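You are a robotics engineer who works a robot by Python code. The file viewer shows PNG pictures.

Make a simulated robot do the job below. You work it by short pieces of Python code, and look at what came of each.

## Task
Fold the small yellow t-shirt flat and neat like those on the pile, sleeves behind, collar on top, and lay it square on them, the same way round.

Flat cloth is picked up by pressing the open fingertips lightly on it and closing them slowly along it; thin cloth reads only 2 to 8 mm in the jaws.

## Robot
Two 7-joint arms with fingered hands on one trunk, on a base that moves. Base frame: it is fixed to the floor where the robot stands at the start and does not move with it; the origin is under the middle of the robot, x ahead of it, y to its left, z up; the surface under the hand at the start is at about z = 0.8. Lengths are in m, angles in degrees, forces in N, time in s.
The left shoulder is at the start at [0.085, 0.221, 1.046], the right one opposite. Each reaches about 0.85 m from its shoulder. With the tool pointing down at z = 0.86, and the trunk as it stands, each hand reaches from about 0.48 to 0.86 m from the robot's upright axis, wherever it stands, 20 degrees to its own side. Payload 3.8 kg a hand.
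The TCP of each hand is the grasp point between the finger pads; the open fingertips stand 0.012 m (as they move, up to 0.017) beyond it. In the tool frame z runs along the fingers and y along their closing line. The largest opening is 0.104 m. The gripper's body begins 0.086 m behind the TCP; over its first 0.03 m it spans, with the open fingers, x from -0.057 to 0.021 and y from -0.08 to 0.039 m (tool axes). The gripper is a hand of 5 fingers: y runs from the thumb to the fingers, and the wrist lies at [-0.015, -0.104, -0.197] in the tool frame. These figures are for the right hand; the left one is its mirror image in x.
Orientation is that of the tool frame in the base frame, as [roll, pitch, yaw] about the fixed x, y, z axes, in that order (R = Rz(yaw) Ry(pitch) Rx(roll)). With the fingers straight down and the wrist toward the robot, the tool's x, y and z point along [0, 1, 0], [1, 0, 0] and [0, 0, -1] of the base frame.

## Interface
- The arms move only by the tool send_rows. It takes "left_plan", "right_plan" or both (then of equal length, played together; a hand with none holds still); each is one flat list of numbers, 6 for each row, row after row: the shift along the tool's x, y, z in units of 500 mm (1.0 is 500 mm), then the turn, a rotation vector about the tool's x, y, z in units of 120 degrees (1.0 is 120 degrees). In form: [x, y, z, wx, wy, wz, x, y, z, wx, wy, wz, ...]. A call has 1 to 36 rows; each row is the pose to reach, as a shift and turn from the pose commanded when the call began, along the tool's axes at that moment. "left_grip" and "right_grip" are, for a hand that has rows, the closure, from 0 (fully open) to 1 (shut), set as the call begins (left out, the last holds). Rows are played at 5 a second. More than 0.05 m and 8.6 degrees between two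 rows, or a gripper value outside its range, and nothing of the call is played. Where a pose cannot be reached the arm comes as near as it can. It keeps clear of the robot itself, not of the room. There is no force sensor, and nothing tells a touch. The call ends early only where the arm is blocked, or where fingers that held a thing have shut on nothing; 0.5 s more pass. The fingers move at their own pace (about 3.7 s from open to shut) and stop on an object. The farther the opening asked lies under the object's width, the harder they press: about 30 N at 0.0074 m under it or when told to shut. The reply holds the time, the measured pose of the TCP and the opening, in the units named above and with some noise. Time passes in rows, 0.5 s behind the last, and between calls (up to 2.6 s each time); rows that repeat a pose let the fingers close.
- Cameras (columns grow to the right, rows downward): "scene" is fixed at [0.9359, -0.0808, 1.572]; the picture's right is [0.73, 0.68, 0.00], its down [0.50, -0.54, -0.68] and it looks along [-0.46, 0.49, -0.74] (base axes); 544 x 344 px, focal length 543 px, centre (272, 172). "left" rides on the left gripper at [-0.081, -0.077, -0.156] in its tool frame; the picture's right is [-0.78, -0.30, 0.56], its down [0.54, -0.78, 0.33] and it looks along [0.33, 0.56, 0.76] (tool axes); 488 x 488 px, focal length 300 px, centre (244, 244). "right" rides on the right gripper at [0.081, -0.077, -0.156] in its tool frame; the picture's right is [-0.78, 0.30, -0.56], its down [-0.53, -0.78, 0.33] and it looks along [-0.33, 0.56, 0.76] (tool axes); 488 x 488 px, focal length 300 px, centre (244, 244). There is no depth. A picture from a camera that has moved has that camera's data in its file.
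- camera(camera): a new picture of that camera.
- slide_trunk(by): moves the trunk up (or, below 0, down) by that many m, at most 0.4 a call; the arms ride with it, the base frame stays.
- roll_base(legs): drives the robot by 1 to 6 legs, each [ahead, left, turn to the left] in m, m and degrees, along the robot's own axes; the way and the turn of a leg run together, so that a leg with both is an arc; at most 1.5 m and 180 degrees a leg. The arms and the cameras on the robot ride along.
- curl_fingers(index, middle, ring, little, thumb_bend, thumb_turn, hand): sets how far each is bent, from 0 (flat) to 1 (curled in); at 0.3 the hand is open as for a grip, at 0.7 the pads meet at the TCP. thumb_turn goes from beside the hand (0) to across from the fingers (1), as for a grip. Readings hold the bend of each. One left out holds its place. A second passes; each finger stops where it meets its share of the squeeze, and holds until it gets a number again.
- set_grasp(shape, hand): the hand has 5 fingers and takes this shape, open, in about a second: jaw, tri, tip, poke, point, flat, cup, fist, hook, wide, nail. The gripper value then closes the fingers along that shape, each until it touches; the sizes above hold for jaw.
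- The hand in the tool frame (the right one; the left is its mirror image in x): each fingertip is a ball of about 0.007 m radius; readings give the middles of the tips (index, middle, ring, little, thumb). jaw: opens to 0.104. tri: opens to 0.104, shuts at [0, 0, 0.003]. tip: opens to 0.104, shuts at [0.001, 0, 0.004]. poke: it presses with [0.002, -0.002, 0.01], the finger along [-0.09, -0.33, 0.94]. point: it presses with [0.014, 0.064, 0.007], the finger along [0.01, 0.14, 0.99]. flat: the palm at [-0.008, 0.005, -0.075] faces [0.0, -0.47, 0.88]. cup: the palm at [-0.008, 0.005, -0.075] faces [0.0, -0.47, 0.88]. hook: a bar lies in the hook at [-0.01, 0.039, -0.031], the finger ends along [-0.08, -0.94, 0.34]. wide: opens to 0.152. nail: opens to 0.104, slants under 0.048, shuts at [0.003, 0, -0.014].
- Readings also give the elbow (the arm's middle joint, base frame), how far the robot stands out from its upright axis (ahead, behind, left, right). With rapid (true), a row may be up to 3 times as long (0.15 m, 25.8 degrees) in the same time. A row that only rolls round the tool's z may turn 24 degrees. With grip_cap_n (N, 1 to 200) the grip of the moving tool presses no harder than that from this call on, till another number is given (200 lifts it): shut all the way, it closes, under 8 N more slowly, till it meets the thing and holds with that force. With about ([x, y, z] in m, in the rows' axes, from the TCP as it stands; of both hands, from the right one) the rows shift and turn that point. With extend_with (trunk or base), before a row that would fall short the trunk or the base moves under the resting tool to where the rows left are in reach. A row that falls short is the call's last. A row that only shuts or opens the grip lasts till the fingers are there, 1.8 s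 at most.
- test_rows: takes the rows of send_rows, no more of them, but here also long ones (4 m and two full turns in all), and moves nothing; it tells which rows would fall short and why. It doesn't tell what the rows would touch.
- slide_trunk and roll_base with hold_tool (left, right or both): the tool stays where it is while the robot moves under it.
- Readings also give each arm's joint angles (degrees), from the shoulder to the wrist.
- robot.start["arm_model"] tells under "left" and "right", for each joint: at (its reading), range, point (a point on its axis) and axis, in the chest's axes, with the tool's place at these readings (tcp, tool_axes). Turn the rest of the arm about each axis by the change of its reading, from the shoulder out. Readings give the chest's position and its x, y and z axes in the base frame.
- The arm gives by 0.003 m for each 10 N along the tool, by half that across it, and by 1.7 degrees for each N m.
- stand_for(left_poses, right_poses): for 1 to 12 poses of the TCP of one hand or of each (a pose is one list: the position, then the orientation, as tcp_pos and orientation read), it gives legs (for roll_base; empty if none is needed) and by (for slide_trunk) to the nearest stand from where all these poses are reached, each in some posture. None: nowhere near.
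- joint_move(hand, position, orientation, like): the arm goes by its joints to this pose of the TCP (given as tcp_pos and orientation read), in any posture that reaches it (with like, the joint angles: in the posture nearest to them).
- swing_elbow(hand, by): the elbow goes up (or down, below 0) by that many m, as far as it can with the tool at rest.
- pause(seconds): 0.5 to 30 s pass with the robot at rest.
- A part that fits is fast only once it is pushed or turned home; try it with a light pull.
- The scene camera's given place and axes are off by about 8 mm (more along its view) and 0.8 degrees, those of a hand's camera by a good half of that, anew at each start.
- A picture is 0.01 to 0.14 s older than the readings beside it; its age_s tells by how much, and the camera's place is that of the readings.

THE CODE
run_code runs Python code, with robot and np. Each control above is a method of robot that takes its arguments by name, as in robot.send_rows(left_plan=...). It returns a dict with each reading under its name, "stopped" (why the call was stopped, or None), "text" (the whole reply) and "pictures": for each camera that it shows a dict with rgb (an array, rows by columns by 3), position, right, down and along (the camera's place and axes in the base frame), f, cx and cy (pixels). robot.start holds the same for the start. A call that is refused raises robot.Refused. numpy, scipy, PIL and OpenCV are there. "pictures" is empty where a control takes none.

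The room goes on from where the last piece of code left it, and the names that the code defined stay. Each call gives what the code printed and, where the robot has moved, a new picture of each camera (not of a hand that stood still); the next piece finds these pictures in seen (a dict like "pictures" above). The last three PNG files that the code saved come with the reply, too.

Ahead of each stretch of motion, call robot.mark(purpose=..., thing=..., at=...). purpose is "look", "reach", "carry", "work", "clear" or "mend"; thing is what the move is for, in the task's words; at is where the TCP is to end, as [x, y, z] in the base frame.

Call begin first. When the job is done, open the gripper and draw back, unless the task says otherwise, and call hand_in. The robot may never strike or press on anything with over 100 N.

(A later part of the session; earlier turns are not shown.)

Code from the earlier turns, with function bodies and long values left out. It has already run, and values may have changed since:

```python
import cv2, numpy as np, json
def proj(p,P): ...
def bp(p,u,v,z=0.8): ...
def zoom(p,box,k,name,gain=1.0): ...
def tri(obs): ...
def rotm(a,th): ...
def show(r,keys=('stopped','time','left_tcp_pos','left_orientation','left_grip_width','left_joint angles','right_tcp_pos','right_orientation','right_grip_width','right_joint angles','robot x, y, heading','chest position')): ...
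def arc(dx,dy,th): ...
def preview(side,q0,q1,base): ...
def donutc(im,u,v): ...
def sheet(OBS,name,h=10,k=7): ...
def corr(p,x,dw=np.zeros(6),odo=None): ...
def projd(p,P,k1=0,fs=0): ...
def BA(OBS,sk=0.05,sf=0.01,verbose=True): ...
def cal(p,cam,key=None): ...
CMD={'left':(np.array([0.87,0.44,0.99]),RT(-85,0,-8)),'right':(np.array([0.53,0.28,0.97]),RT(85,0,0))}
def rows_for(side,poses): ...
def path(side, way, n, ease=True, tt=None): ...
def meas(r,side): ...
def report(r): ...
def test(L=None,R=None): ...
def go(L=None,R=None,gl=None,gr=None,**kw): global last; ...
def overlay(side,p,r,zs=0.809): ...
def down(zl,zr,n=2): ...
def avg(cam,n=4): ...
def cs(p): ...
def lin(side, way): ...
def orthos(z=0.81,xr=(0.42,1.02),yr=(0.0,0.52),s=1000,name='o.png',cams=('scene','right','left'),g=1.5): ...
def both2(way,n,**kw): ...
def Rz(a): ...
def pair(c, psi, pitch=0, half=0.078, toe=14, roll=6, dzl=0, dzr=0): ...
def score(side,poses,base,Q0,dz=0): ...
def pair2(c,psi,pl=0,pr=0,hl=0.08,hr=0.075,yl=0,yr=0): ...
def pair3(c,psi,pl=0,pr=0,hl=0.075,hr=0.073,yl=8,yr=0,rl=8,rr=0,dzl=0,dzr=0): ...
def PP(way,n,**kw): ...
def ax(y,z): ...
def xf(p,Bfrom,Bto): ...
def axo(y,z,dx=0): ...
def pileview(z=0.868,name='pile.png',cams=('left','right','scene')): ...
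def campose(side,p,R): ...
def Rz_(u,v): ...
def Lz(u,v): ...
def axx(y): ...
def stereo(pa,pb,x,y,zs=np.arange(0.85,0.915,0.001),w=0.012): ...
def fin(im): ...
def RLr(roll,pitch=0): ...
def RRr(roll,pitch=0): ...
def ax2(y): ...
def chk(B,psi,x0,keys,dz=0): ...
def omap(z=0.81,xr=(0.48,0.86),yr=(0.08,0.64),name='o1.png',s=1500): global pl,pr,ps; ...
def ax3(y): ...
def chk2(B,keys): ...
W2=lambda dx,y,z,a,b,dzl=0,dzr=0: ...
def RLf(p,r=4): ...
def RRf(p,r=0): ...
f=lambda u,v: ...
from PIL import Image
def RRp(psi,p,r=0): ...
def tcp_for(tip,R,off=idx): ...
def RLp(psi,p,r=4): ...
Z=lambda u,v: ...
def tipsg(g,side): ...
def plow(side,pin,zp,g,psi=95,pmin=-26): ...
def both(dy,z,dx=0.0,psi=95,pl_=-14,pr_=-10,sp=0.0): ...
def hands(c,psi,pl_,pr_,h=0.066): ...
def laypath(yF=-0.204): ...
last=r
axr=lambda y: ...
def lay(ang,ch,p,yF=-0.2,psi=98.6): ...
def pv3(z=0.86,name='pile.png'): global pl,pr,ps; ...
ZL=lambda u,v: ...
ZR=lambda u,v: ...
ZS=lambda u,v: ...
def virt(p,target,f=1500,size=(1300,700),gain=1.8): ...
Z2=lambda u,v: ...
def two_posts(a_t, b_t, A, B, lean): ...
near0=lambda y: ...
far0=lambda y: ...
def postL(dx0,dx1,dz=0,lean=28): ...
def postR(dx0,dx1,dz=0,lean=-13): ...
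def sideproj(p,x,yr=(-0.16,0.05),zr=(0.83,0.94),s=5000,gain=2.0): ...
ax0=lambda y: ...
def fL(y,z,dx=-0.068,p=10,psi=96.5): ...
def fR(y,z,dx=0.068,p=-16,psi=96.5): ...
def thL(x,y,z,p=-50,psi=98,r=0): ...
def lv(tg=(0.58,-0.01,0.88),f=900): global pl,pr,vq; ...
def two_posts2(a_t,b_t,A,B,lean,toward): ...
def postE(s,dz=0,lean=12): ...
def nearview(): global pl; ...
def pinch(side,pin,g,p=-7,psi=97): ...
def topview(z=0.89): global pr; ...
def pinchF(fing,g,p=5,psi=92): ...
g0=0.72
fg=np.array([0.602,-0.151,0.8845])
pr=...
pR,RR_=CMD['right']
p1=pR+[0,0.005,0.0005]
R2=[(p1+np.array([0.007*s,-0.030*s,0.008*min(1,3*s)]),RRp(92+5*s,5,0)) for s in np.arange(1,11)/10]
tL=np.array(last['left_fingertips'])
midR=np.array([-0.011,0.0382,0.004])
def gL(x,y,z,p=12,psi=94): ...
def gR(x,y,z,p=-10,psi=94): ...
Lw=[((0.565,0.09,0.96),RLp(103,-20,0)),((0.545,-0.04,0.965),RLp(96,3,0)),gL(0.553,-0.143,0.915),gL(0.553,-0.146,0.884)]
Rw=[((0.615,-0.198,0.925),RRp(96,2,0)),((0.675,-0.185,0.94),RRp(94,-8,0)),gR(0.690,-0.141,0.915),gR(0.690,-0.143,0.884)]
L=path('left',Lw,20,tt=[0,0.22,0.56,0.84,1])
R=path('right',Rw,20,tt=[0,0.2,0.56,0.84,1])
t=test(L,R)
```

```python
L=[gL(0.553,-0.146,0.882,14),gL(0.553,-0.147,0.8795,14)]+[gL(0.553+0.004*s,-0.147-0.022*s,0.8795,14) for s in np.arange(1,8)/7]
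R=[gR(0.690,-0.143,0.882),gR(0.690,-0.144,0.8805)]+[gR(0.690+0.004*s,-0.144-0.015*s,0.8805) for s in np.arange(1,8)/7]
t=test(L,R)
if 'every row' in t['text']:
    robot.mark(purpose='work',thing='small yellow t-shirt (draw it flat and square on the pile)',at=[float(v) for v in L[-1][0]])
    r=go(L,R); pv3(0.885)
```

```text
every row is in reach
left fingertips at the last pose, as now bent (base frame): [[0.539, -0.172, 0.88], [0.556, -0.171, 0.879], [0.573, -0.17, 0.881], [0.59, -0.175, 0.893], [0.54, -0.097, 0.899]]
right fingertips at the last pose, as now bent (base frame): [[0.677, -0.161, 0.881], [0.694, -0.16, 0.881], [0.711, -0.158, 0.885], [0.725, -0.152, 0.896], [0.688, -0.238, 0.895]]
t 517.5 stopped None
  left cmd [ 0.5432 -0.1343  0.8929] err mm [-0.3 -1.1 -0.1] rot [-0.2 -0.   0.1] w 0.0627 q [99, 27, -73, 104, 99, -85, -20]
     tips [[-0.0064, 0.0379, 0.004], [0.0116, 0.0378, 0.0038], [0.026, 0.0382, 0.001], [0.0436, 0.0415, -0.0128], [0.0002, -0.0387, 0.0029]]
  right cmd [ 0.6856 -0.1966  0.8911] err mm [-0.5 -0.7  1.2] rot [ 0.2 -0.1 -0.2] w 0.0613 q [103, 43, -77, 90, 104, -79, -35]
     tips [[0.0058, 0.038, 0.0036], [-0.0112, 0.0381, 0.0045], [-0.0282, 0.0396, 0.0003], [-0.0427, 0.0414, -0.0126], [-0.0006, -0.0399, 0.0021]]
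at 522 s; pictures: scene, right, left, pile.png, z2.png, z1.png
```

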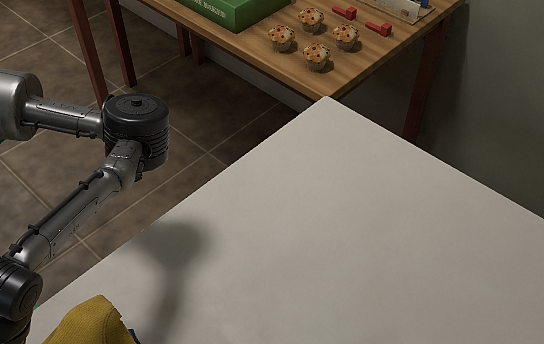

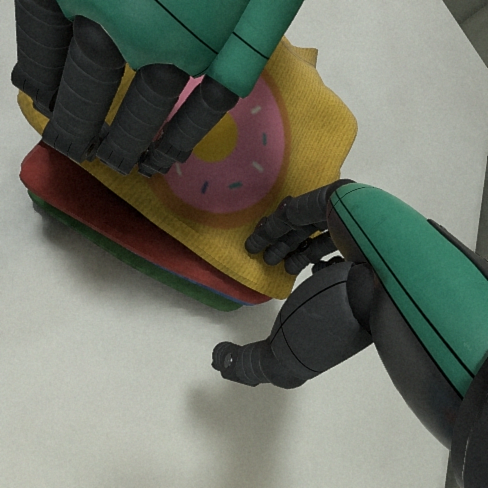

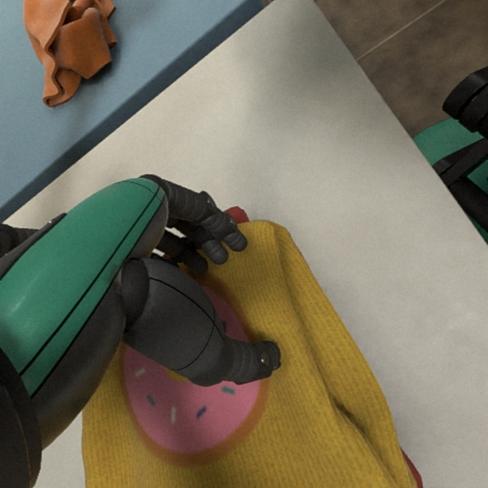

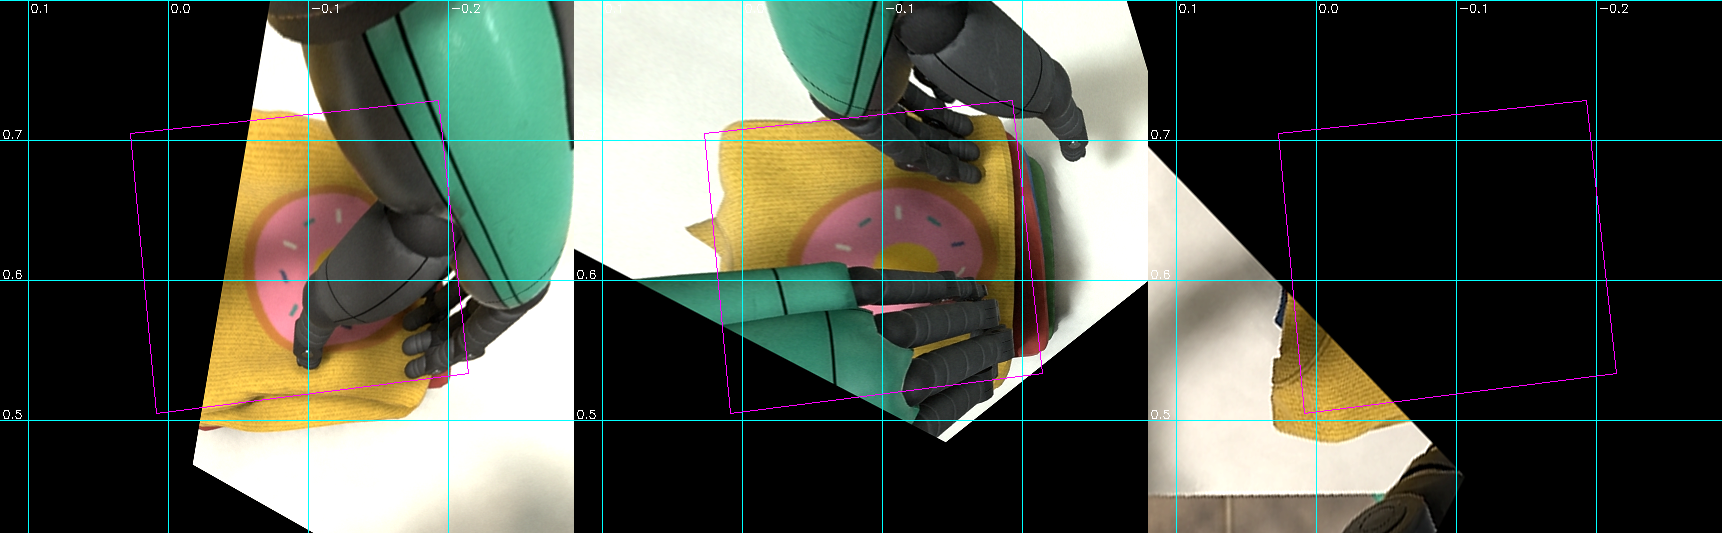

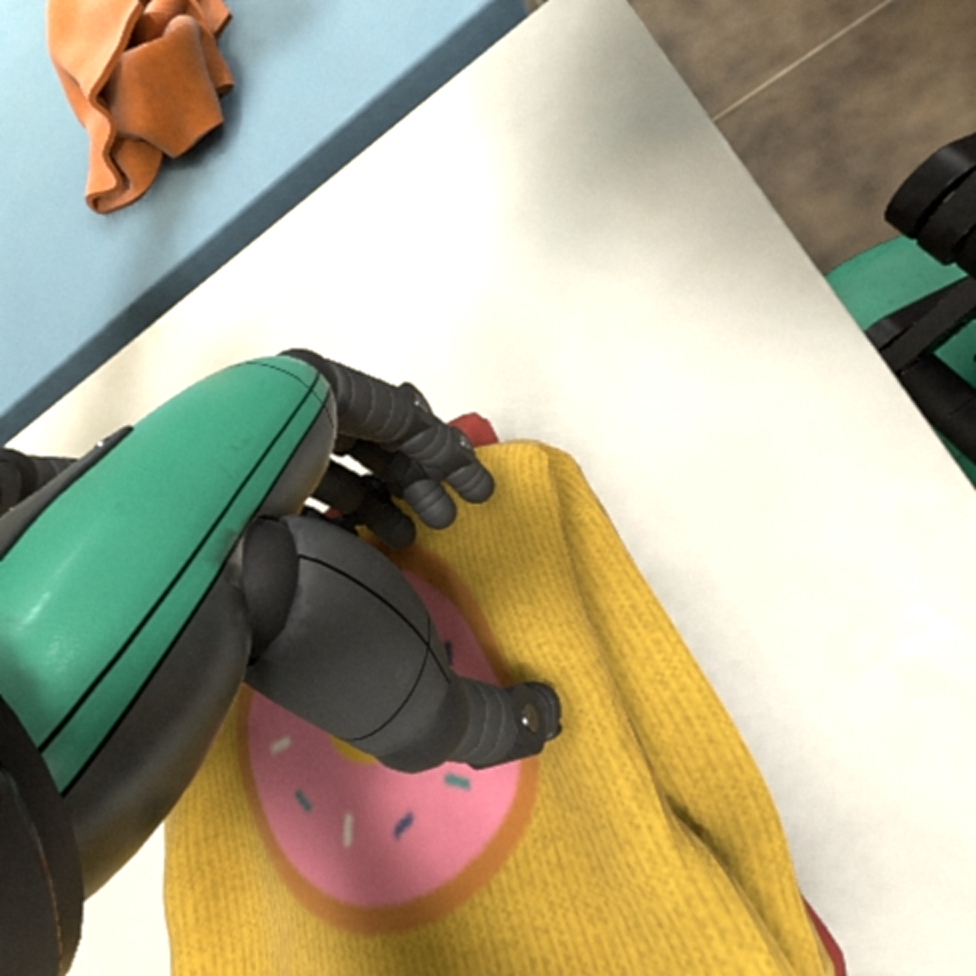

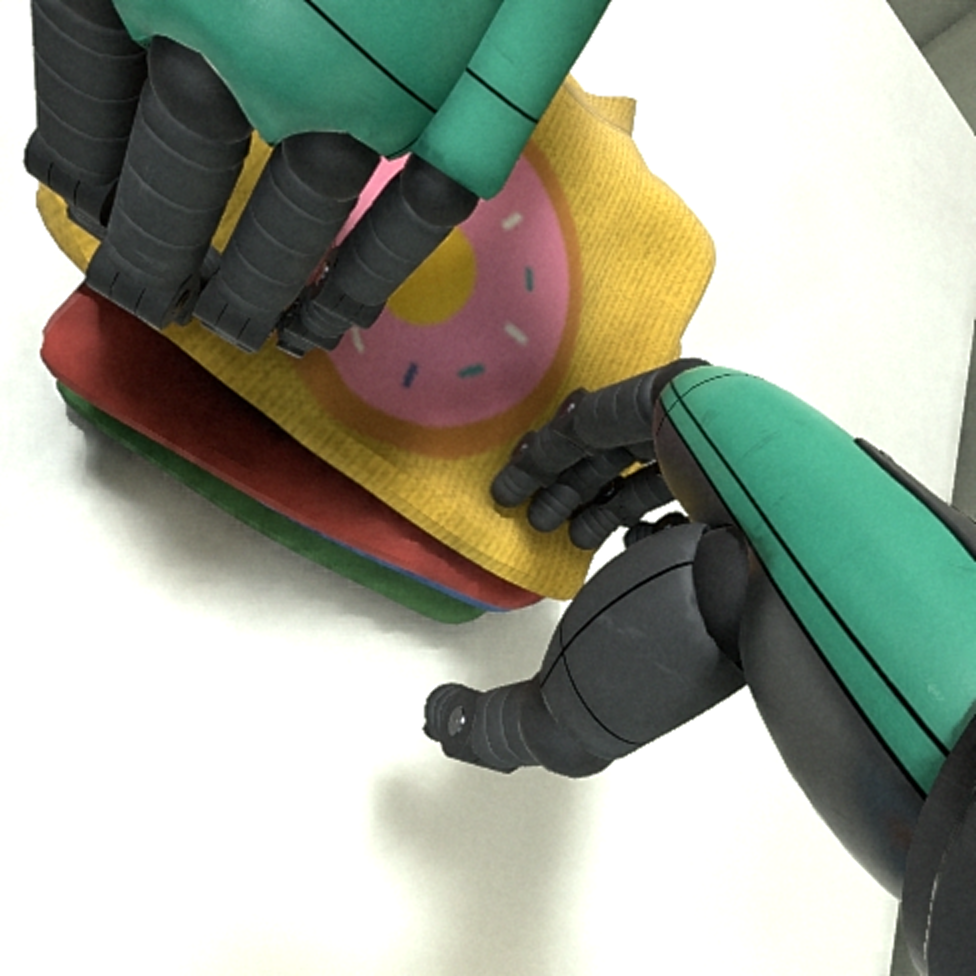

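```python
L=[gL(0.557,-0.169,0.8775,14),gL(0.557,-0.170,0.8755,14)]+[gL(0.557+0.005*s,-0.170-0.021*s,0.8755,14) for s in np.arange(1,8)/7]
R=[gR(0.694,-0.159,0.880),gR(0.694,-0.159,0.8795)]+[gR(0.694+0.005*s,-0.159-0.012*s,0.8795) for s in np.arange(1,8)/7]
t=test(L,R)
if 'every row' in t['text']:
    r=go(L,R); pv3(0.885)
```

```text
every row is in reach
left fingertips at the last pose, as now bent (base frame): [[0.544, -0.194, 0.876], [0.561, -0.193, 0.876], [0.578, -0.192, 0.877], [0.595, -0.197, 0.889], [0.545, -0.119, 0.895]]
right fingertips at the last pose, as now bent (base frame): [[0.682, -0.174, 0.88], [0.699, -0.172, 0.88], [0.716, -0.17, 0.884], [0.73, -0.164, 0.895], [0.693, -0.25, 0.894]]
t 525.8 stopped None
  left cmd [ 0.5482 -0.1563  0.8889] err mm [-0.2 -2.2  0.1] rot [-0.2 -0.  -0. ] w 0.0627 q [100, 23, -74, 101, 98, -83, -19]
     tips [[-0.0064, 0.0379, 0.004], [0.0116, 0.0378, 0.0038], [0.026, 0.0382, 0.001], [0.0436, 0.0415, -0.0128], [0.0002, -0.0387, 0.0029]]
  right cmd [ 0.6906 -0.2086  0.8901] err mm [-0.3 -0.7  0.8] rot [ 0.2 -0.1 -0.2] w 0.0613 q [102, 44, -76, 89, 104, -80, -37]
     tips [[0.0054, 0.037, 0.0039], [-0.0112, 0.0391, 0.0027], [-0.0282, 0.0396, 0.0003], [-0.0427, 0.0414, -0.0126], [-0.0006, -0.0399, 0.0021]]
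at 531 s; pictures: scene, right, left, pile.png, z2.png, z1.png
```

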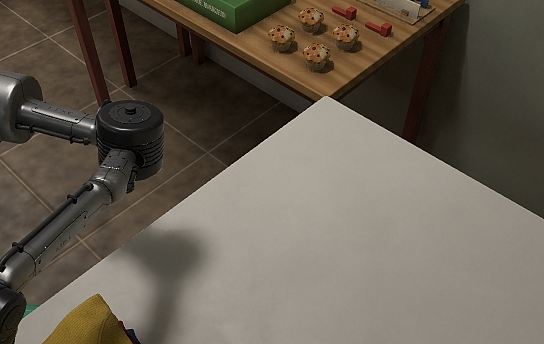

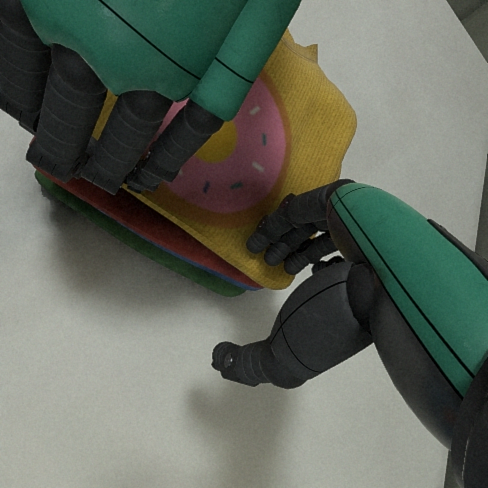

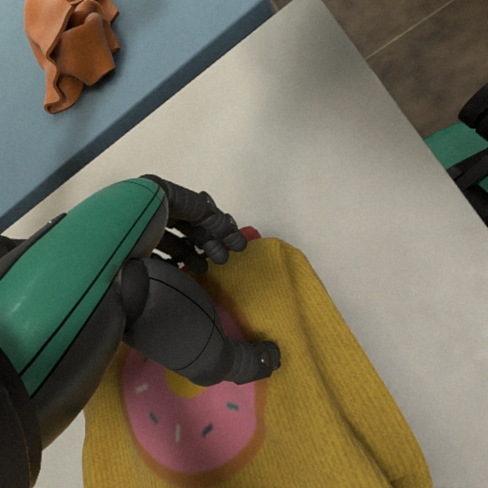

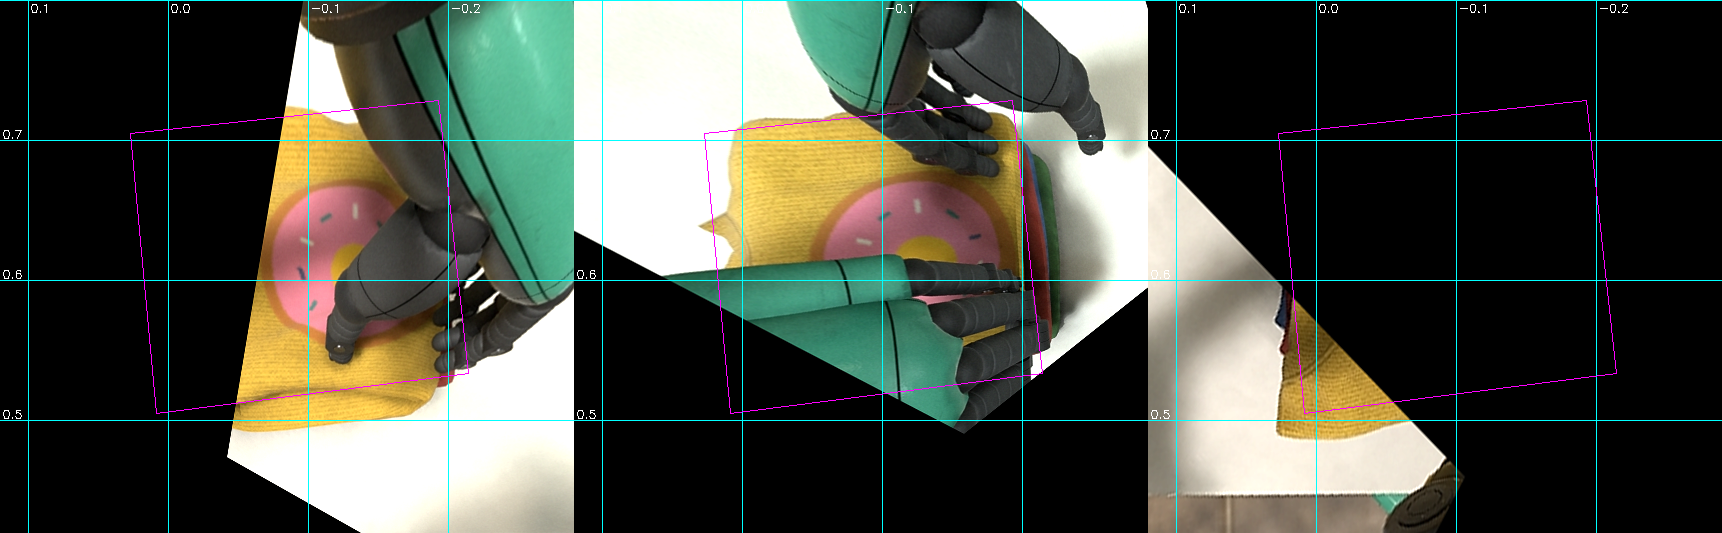

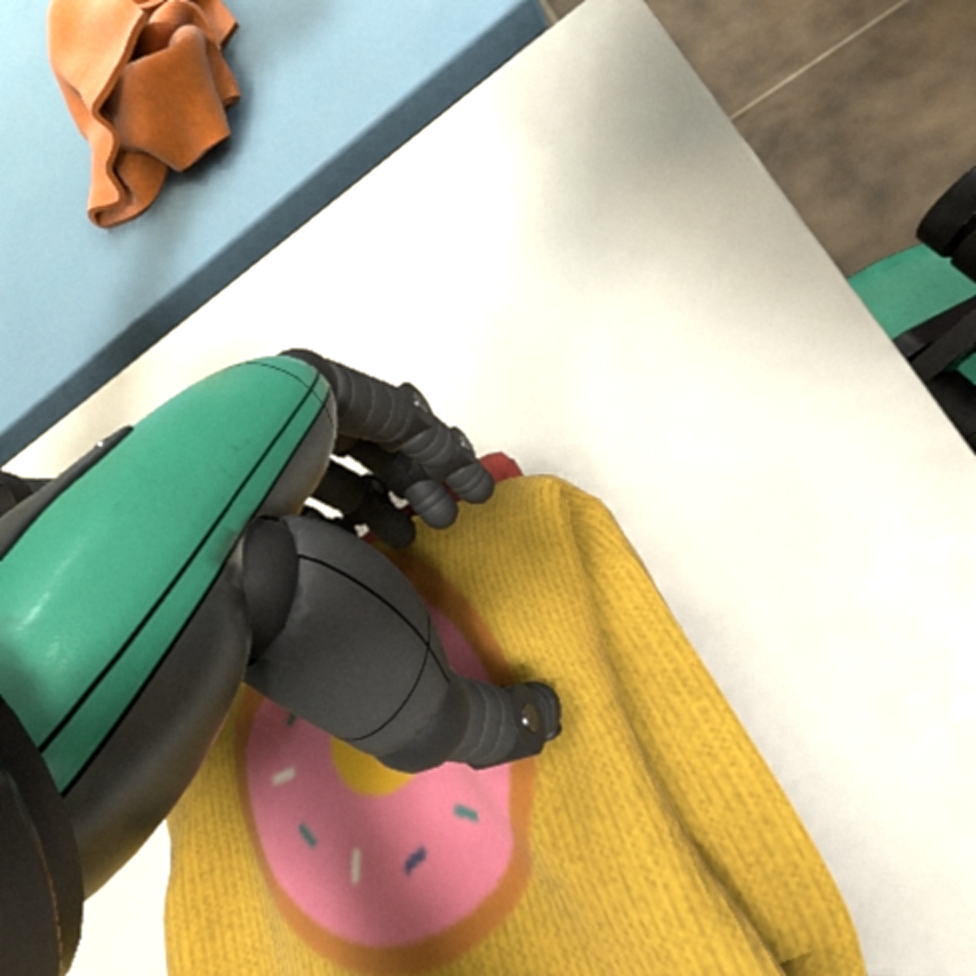

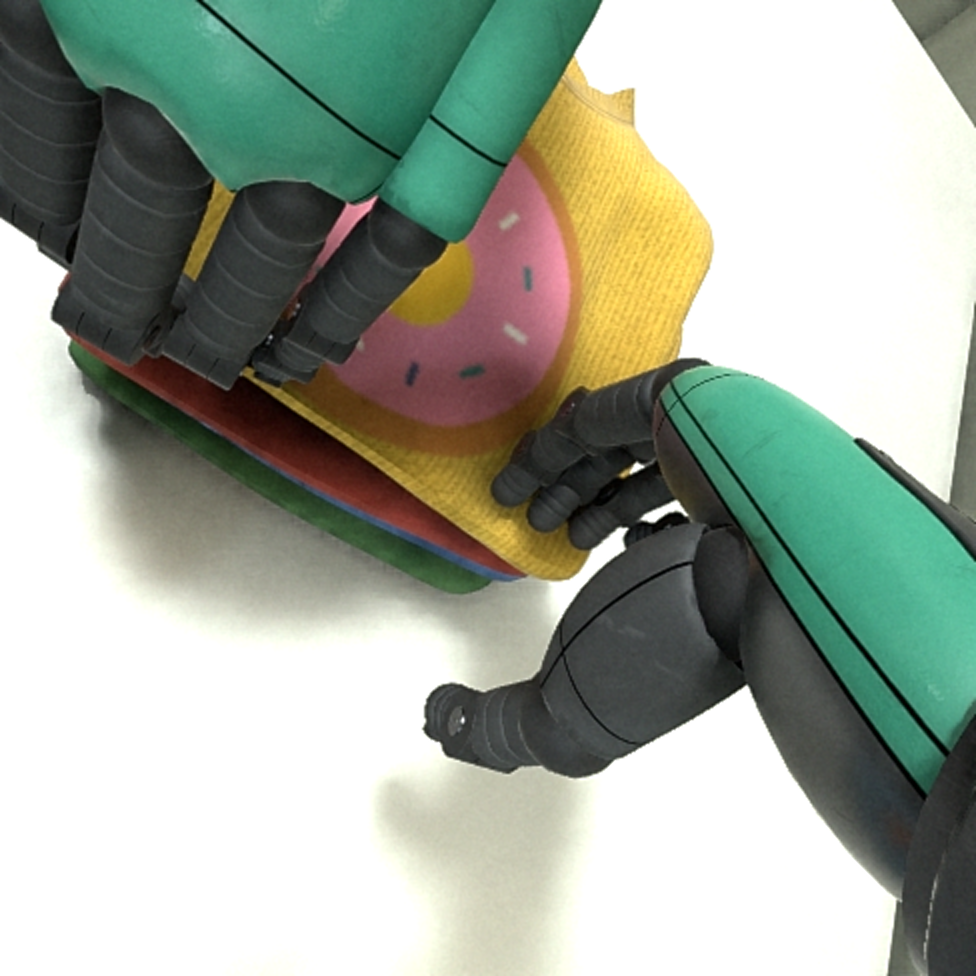

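```python
pL,RL_=CMD['left']; pR,RR_=CMD['right']
L=path('left',[(pL+[0,0,0.035],RL_),((0.54,-0.06,0.975),RLp(97,0,0)),((0.56,0.10,0.965),RLp(104,-20,0)),((0.585,0.16,0.905),RLp(108,-34,0))],20,tt=[0,0.16,0.45,0.78,1])
R=path('right',[(pR+[0,0,0.035],RR_),((0.70,-0.19,1.0),RRp(96,-6)),((0.70,-0.16,1.06),RRp(97,-3))],20,tt=[0,0.16,0.6,1])
t=test(L,R)
if 'every row' in t['text']:
    robot.mark(purpose='clear',thing='small yellow t-shirt',at=[0.585,0.16,0.905])
    r=go(L,R); topview(0.885)
    pl=cal(avg('left',8),'left'); vq=virt(pl,(0.60,0.0,0.865)); Image.fromarray(vq['rgb']).save('v1.png')
```

```text
every row is in reach
left fingertips at the last pose, as now bent (base frame): [[0.59, 0.124, 0.923], [0.606, 0.13, 0.923], [0.621, 0.136, 0.926], [0.635, 0.146, 0.939], [0.576, 0.187, 0.881]]
right fingertips at the last pose, as now bent (base frame): [[0.689, -0.125, 1.055], [0.705, -0.123, 1.055], [0.723, -0.119, 1.058], [0.737, -0.115, 1.07], [0.705, -0.201, 1.06]]
t 538.0 stopped None
  left cmd [0.585 0.16  0.905] err mm [ 0.6 -1.1 -0.2] rot [ 0.  -0.1 -0. ] w 0.0627 q [67, 67, -45, 84, 144, -77, -78]
     tips [[-0.0064, 0.0379, 0.004], [0.0116, 0.0378, 0.0038], [0.026, 0.0382, 0.001], [0.0436, 0.0415, -0.0128], [0.0002, -0.0387, 0.0029]]
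  right cmd [ 0.7  -0.16  1.06] err mm [ 0.  -0.8  0.1] rot [-0.3 -0.  -0.3] w 0.0608 q [117, 29, -69, 68, 112, -93, -38]
     tips [[0.0062, 0.0384, 0.0043], [-0.0113, 0.0382, 0.004], [-0.0282, 0.0396, 0.0003], [-0.0427, 0.0414, -0.0126], [-0.0006, -0.0399, 0.0021]]
at 538 s; pictures: scene, right, left, pile.png, v1.png
```

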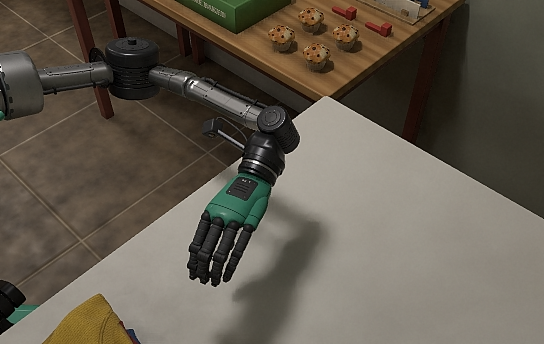

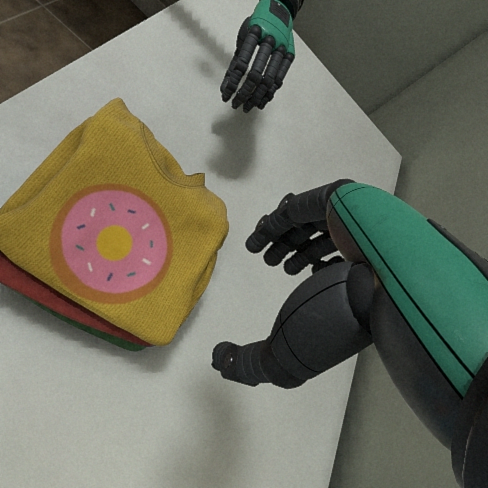

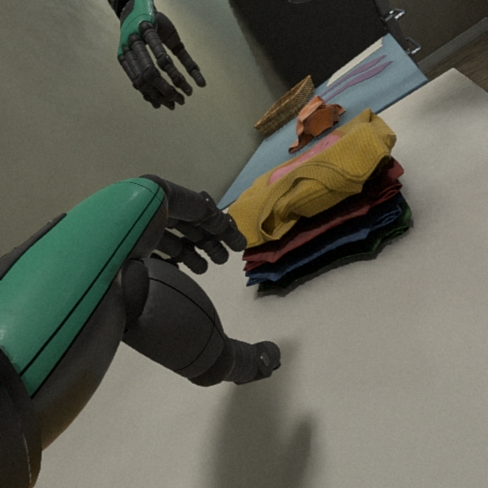

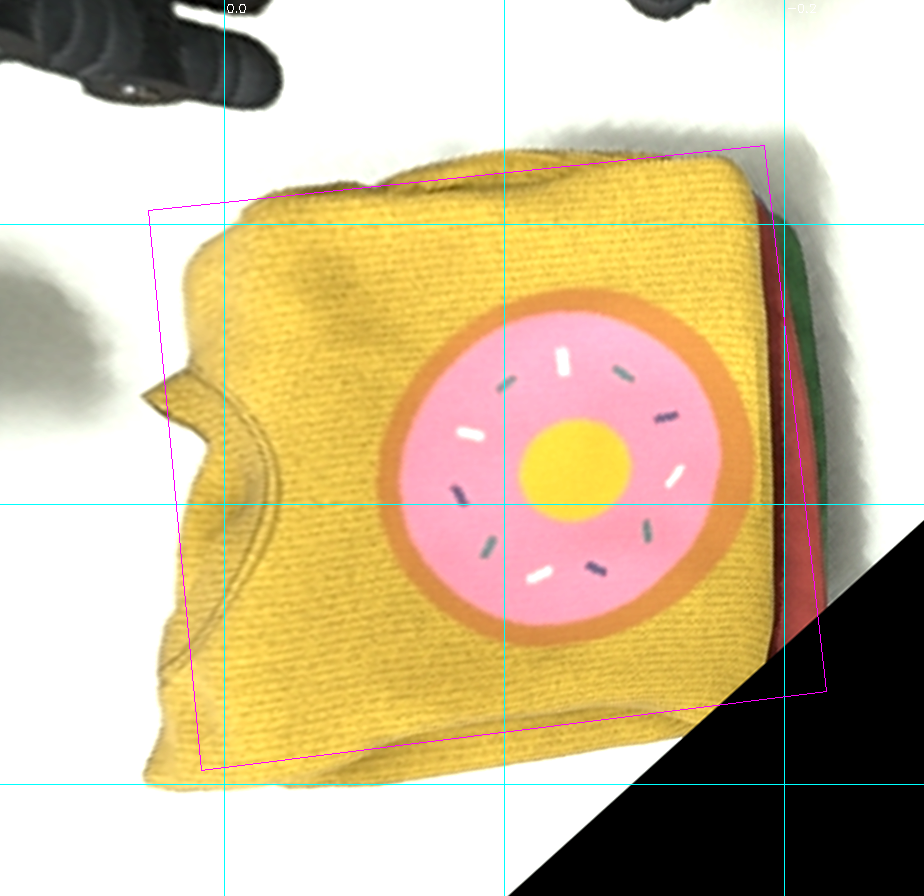

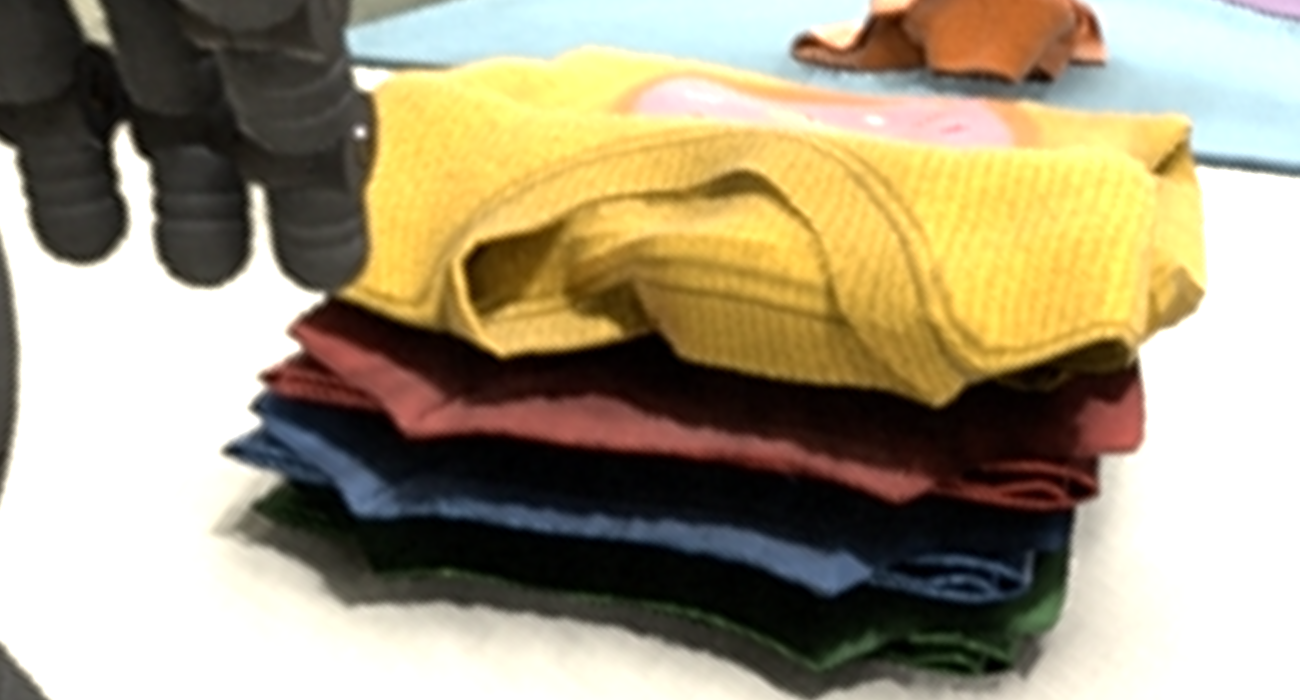

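```python
vq2=virt(pl,(0.60,-0.03,0.885),f=2200,size=(1500,600),gain=1.45); Image.fromarray(vq2['rgb']).save('v2.png')
O=lambda u,v,z=0.885: proj(pr,np.array([0.78-v/2800,0.08-u/2800,z]))[0]
for nm,a,b in (('stitch mid',(735,128),(278,490)),('far tip top',(463,252),(160,418)),('far tip low',(500,355),(142,397)),('far stitch end',(440,300),(188,368)),('near stitch end',(965,360),(160,672)),('near sh corner',(1130,335),(146,778)),('donut top edge',(790,143),(400,490)),('sprinkle white',(877,122),(540,575)),('sprinkle green',(955,130),(648,532))):
    print(nm,tri([(vq,*a),(pr,*O(*b))]))
for nm,(u,v) in dict(ntip=(937,405),band=(690,358),crestN=(1050,150),crestF=(400,72),hump=(590,47),foldN=(1185,118)).items():
    print(nm,[np.round(bp(vq,u,v,z),3) for z in (0.865,0.875,0.885,0.895,0.905)])
for nm,(u,v,z) in dict(rN=(905,502,0.854),rF=(408,437,0.852),bN=(828,597,0.832),bF=(362,520,0.832),gN=(820,670,0.811),gF=(378,575,0.811)).items(): print(nm,bp(vq,u,v,z).round(3))
```

```text
stitch mid (array([ 0.6019, -0.0371,  0.9082]), [array([-21.4,  -4.2]), array([-4.3, -1.5])])
far tip top (array([0.6322, 0.0211, 0.8888]), [array([8.4, 2.9]), array([1.4, 0.2])])
far tip low (array([0.63  , 0.032 , 0.8736]), [array([-44.4, -15.5]), array([-7. , -1.4])])
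far stitch end (array([0.6467, 0.0176, 0.8761]), [array([-12.2,  -4.5]), array([-2.1, -0.3])])
near stitch end (array([0.5319, 0.0224, 0.8835]), [array([-42.8,  -1.3]), array([-5.8, -3.7])])
near sh corner (array([0.5002, 0.0213, 0.8929]), [array([-28.2,   2.5]), array([-3.5, -3. ])])
donut top edge (array([ 0.6011, -0.0712,  0.8968]), [array([-19.6,  -2.8]), array([-4.4, -1.6])])
sprinkle white (array([ 0.5813, -0.1148,  0.8943]), [array([20.2,  0.1]), array([5.4, 2.2])])
sprinkle green (array([ 0.5827, -0.153 ,  0.8838]), [array([-25.1,  -0.3]), array([-7.6, -3. ])])
ntip [array([0.534, 0.001, 0.865]), array([0.528, 0.023, 0.875]), array([0.522, 0.045, 0.885]), array([0.517, 0.067, 0.895]), array([0.511, 0.09 , 0.905])]
band [array([0.59 , 0.   , 0.865]), array([0.58 , 0.023, 0.875]), array([0.569, 0.045, 0.885]), array([0.559, 0.067, 0.895]), array([0.549, 0.089, 0.905])]
crestN [array([ 0.56 , -0.219,  0.865]), array([ 0.552, -0.18 ,  0.875]), array([ 0.544, -0.14 ,  0.885]), array([ 0.536, -0.1  ,  0.895]), array([ 0.529, -0.06 ,  0.905])]
crestF [array([ 0.83 , -0.23 ,  0.865]), array([ 0.8  , -0.189,  0.875]), array([ 0.771, -0.148,  0.885]), array([ 0.741, -0.108,  0.895]), array([ 0.712, -0.067,  0.905])]
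hump [array([ 0.786, -0.314,  0.865]), array([ 0.76 , -0.266,  0.875]), array([ 0.734, -0.219,  0.885]), array([ 0.708, -0.172,  0.895]), array([ 0.682, -0.124,  0.905])]
foldN [array([ 0.527, -0.288,  0.865]), array([ 0.521, -0.243,  0.875]), array([ 0.516, -0.197,  0.885]), array([ 0.511, -0.152,  0.895]), array([ 0.506, -0.107,  0.905])]
rN [0.533 0.024 0.854]
rF [0.639 0.039 0.852]
bN [0.546 0.029 0.832]
bF [0.649 0.045 0.832]
gN [0.548 0.024 0.811]
gF [0.654 0.034 0.811]
at 538 s; pictures: v2.png
```

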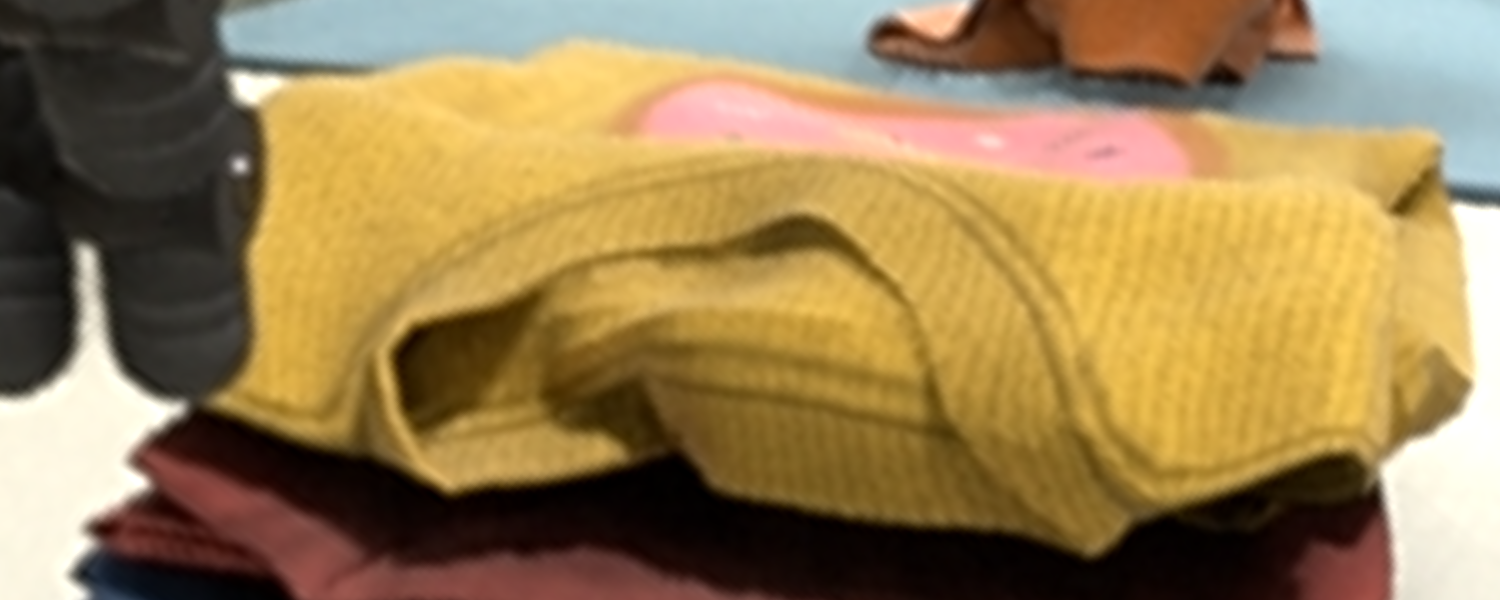

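```python
Lw=[((0.565,0.09,0.965),RLp(103,-20,0)),((0.545,-0.04,0.97),RLp(96,3,0)),gL(0.552,-0.140,0.915,9,96),gL(0.552,-0.143,0.877,9,96)]
Rw=[((0.69,-0.13,1.02),RRp(96,-2)),((0.68,-0.09,0.975),RRp(96,0)),gR(0.678,-0.036,0.94,-2,96),gR(0.678,-0.036,0.92,-2,96)]
L=path('left',Lw,20,tt=[0,0.22,0.56,0.84,1]); R=path('right',Rw,20,tt=[0,0.22,0.56,0.84,1])
ss=np.arange(1,11)/10
L+=[gL(0.552+0.004*s,-0.143-0.024*s,0.8765,9,96) for s in ss]; R+=[gR(0.678,-0.036+0.005*s,0.92-0.034*s,-2,96) for s in ss]
t=test(L,R)
if 'every row' in t['text']:
    robot.mark(purpose='work',thing='small yellow t-shirt (smooth and pat flat)',at=[float(v) for v in L[-1][0]])
    r=go(L,R); pv3(0.885)
```

```text
every row is in reach
left fingertips at the last pose, as now bent (base frame): [[0.539, -0.171, 0.877], [0.556, -0.169, 0.876], [0.572, -0.167, 0.878], [0.589, -0.171, 0.891], [0.537, -0.095, 0.89]]
right fingertips at the last pose, as now bent (base frame): [[0.661, -0.034, 0.887], [0.678, -0.032, 0.887], [0.695, -0.029, 0.891], [0.71, -0.026, 0.902], [0.675, -0.111, 0.89]]
t 544.5 stopped None
  left cmd [ 0.5408 -0.1317  0.8868] err mm [ 0.6 -1.2  0.7] rot [ 0.2 -0.  -0.3] w 0.063 q [96, 30, -71, 106, 98, -81, -20]
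     tips [[-0.0064, 0.0379, 0.004], [0.0114, 0.0397, 0.0038], [0.026, 0.0382, 0.001], [0.0436, 0.0415, -0.0128], [0.0002, -0.0387, 0.0029]]
  right cmd [ 0.671  -0.07    0.8913] err mm [ 0.3 -1.2  0.6] rot [ 0.4 -0.2  0. ] w 0.0622 q [102, 27, -77, 81, 103, -70, -32]
     tips [[0.0062, 0.0384, 0.0043], [-0.0093, 0.0375, 0.0037], [-0.0282, 0.0396, 0.0003], [-0.0427, 0.0414, -0.0126], [-0.0006, -0.0399, 0.0021]]
at 545 s; pictures: scene, right, left, pile.png, z2.png, z1.png
```

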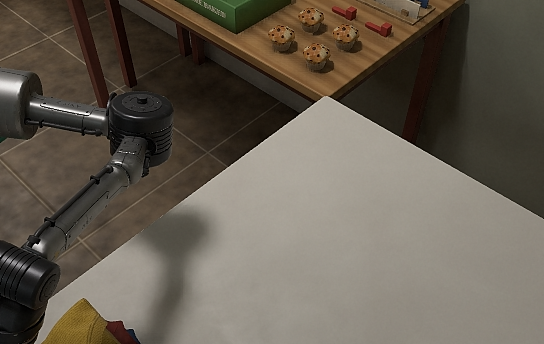

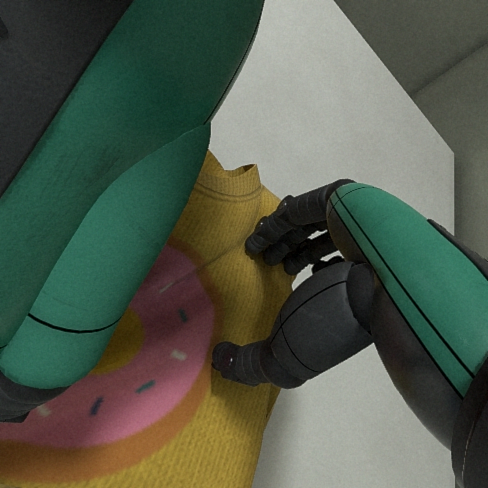

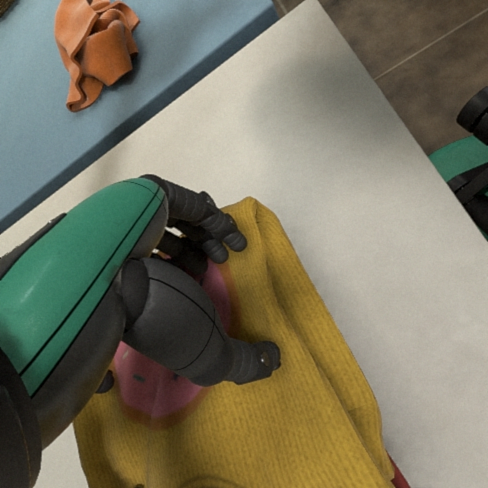

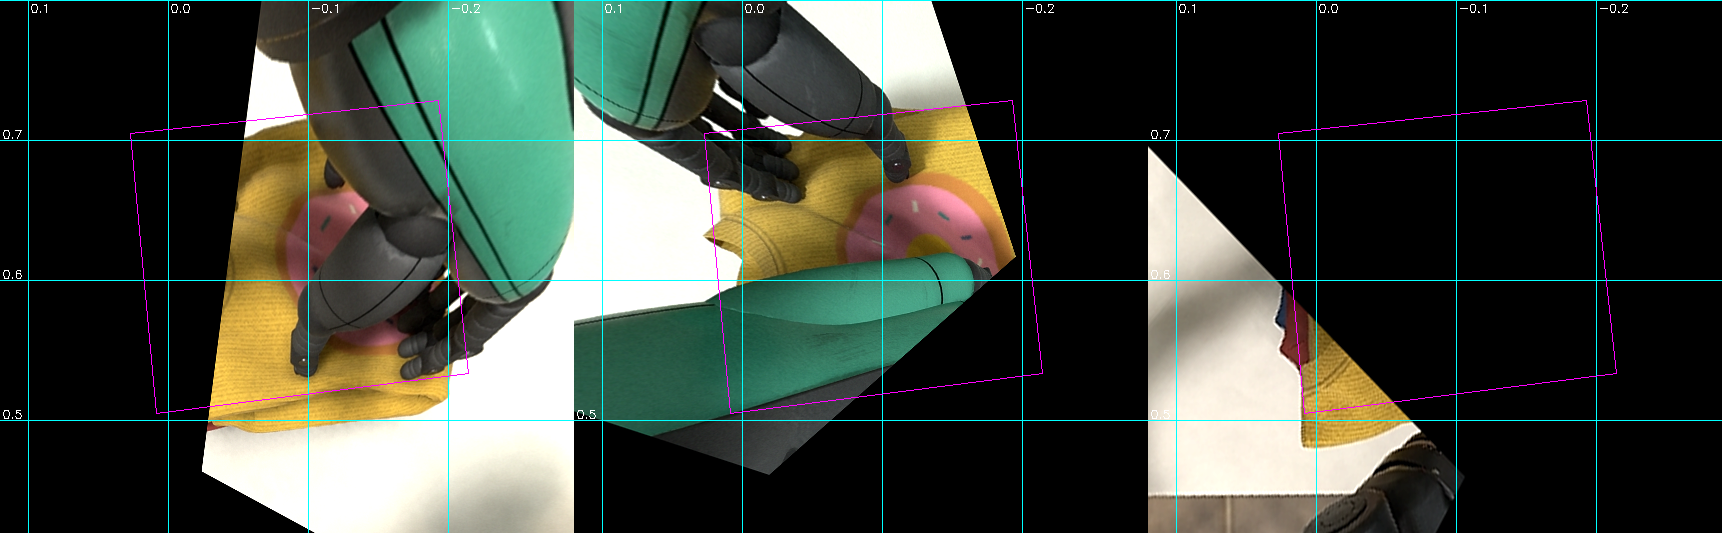

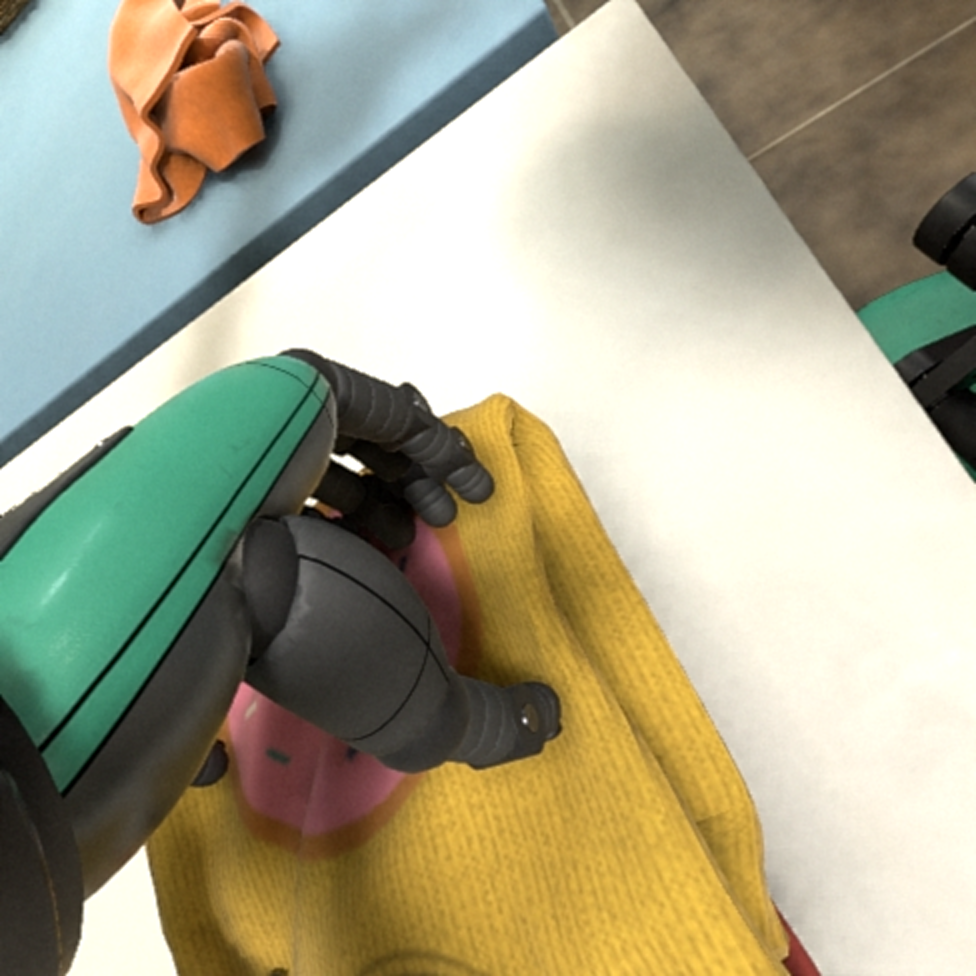

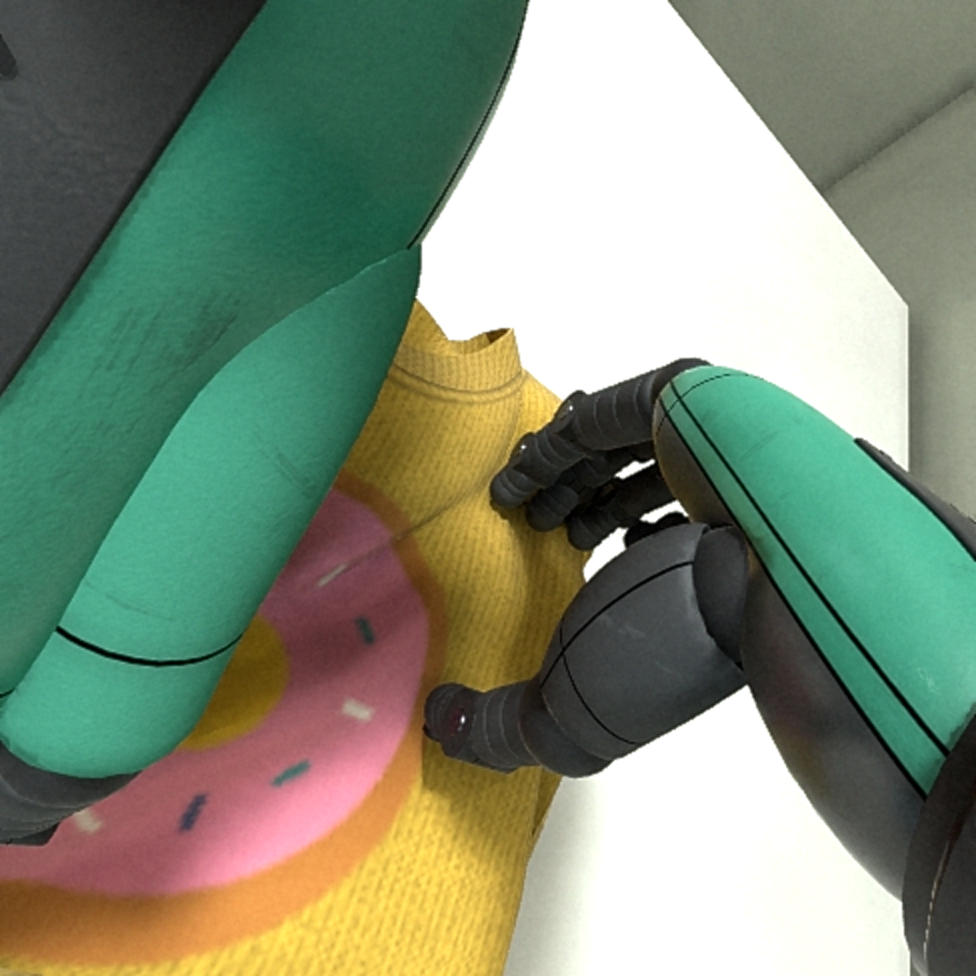

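```python
pL,RL_=CMD['left']; pR,RR_=CMD['right']
L=path('left',[(pL+[0,0,0.04],RL_),((0.535,-0.05,0.98),RLp(97,0,0)),((0.555,0.10,0.97),RLp(104,-20,0)),((0.60,0.16,0.905),RLp(108,-34,0))],20,tt=[0,0.16,0.45,0.78,1])
R=path('right',[(pR+[0,0,0.04],RR_),((0.70,-0.12,1.0),RRp(96,-3)),((0.70,-0.18,1.07),RRp(97,-3))],20,tt=[0,0.16,0.55,1])
t=test(L,R)
if 'every row' in t['text']:
    robot.mark(purpose='clear',thing='small yellow t-shirt',at=[0.60,0.16,0.905])
    r=go(L,R); topview(0.885)
    pl=cal(avg('left',8),'left'); vq=virt(pl,(0.60,0.0,0.865),gain=1.6); Image.fromarray(vq['rgb']).save('v1.png')
```

```text
every row is in reach
left fingertips at the last pose, as now bent (base frame): [[0.605, 0.124, 0.923], [0.622, 0.129, 0.924], [0.636, 0.136, 0.926], [0.65, 0.146, 0.939], [0.591, 0.188, 0.881]]
right fingertips at the last pose, as now bent (base frame): [[0.689, -0.145, 1.063], [0.705, -0.143, 1.064], [0.723, -0.139, 1.068], [0.737, -0.135, 1.08], [0.705, -0.221, 1.07]]
t 549.0 stopped None
  left cmd [0.6   0.16  0.905] err mm [ 0.7 -1.2 -0.3] rot [-0.1  0.1 -0.1] w 0.063 q [68, 63, -44, 80, 141, -79, -77]
     tips [[-0.0064, 0.0379, 0.004], [0.0108, 0.038, 0.0033], [0.026, 0.0382, 0.001], [0.0436, 0.0415, -0.0128], [0.0002, -0.0387, 0.0029]]
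  right cmd [ 0.7  -0.18  1.07] err mm [ 0.2 -1.   0.4] rot [ 0.2 -0.1  0.1] w 0.0608 q [118, 32, -68, 68, 114, -94, -39]
     tips [[0.0062, 0.0384, 0.0043], [-0.0111, 0.0381, 0.004], [-0.0282, 0.0396, 0.0003], [-0.0427, 0.0414, -0.0126], [-0.0006, -0.0399, 0.0021]]
at 549 s; pictures: scene, right, left, pile.png, v1.png
```

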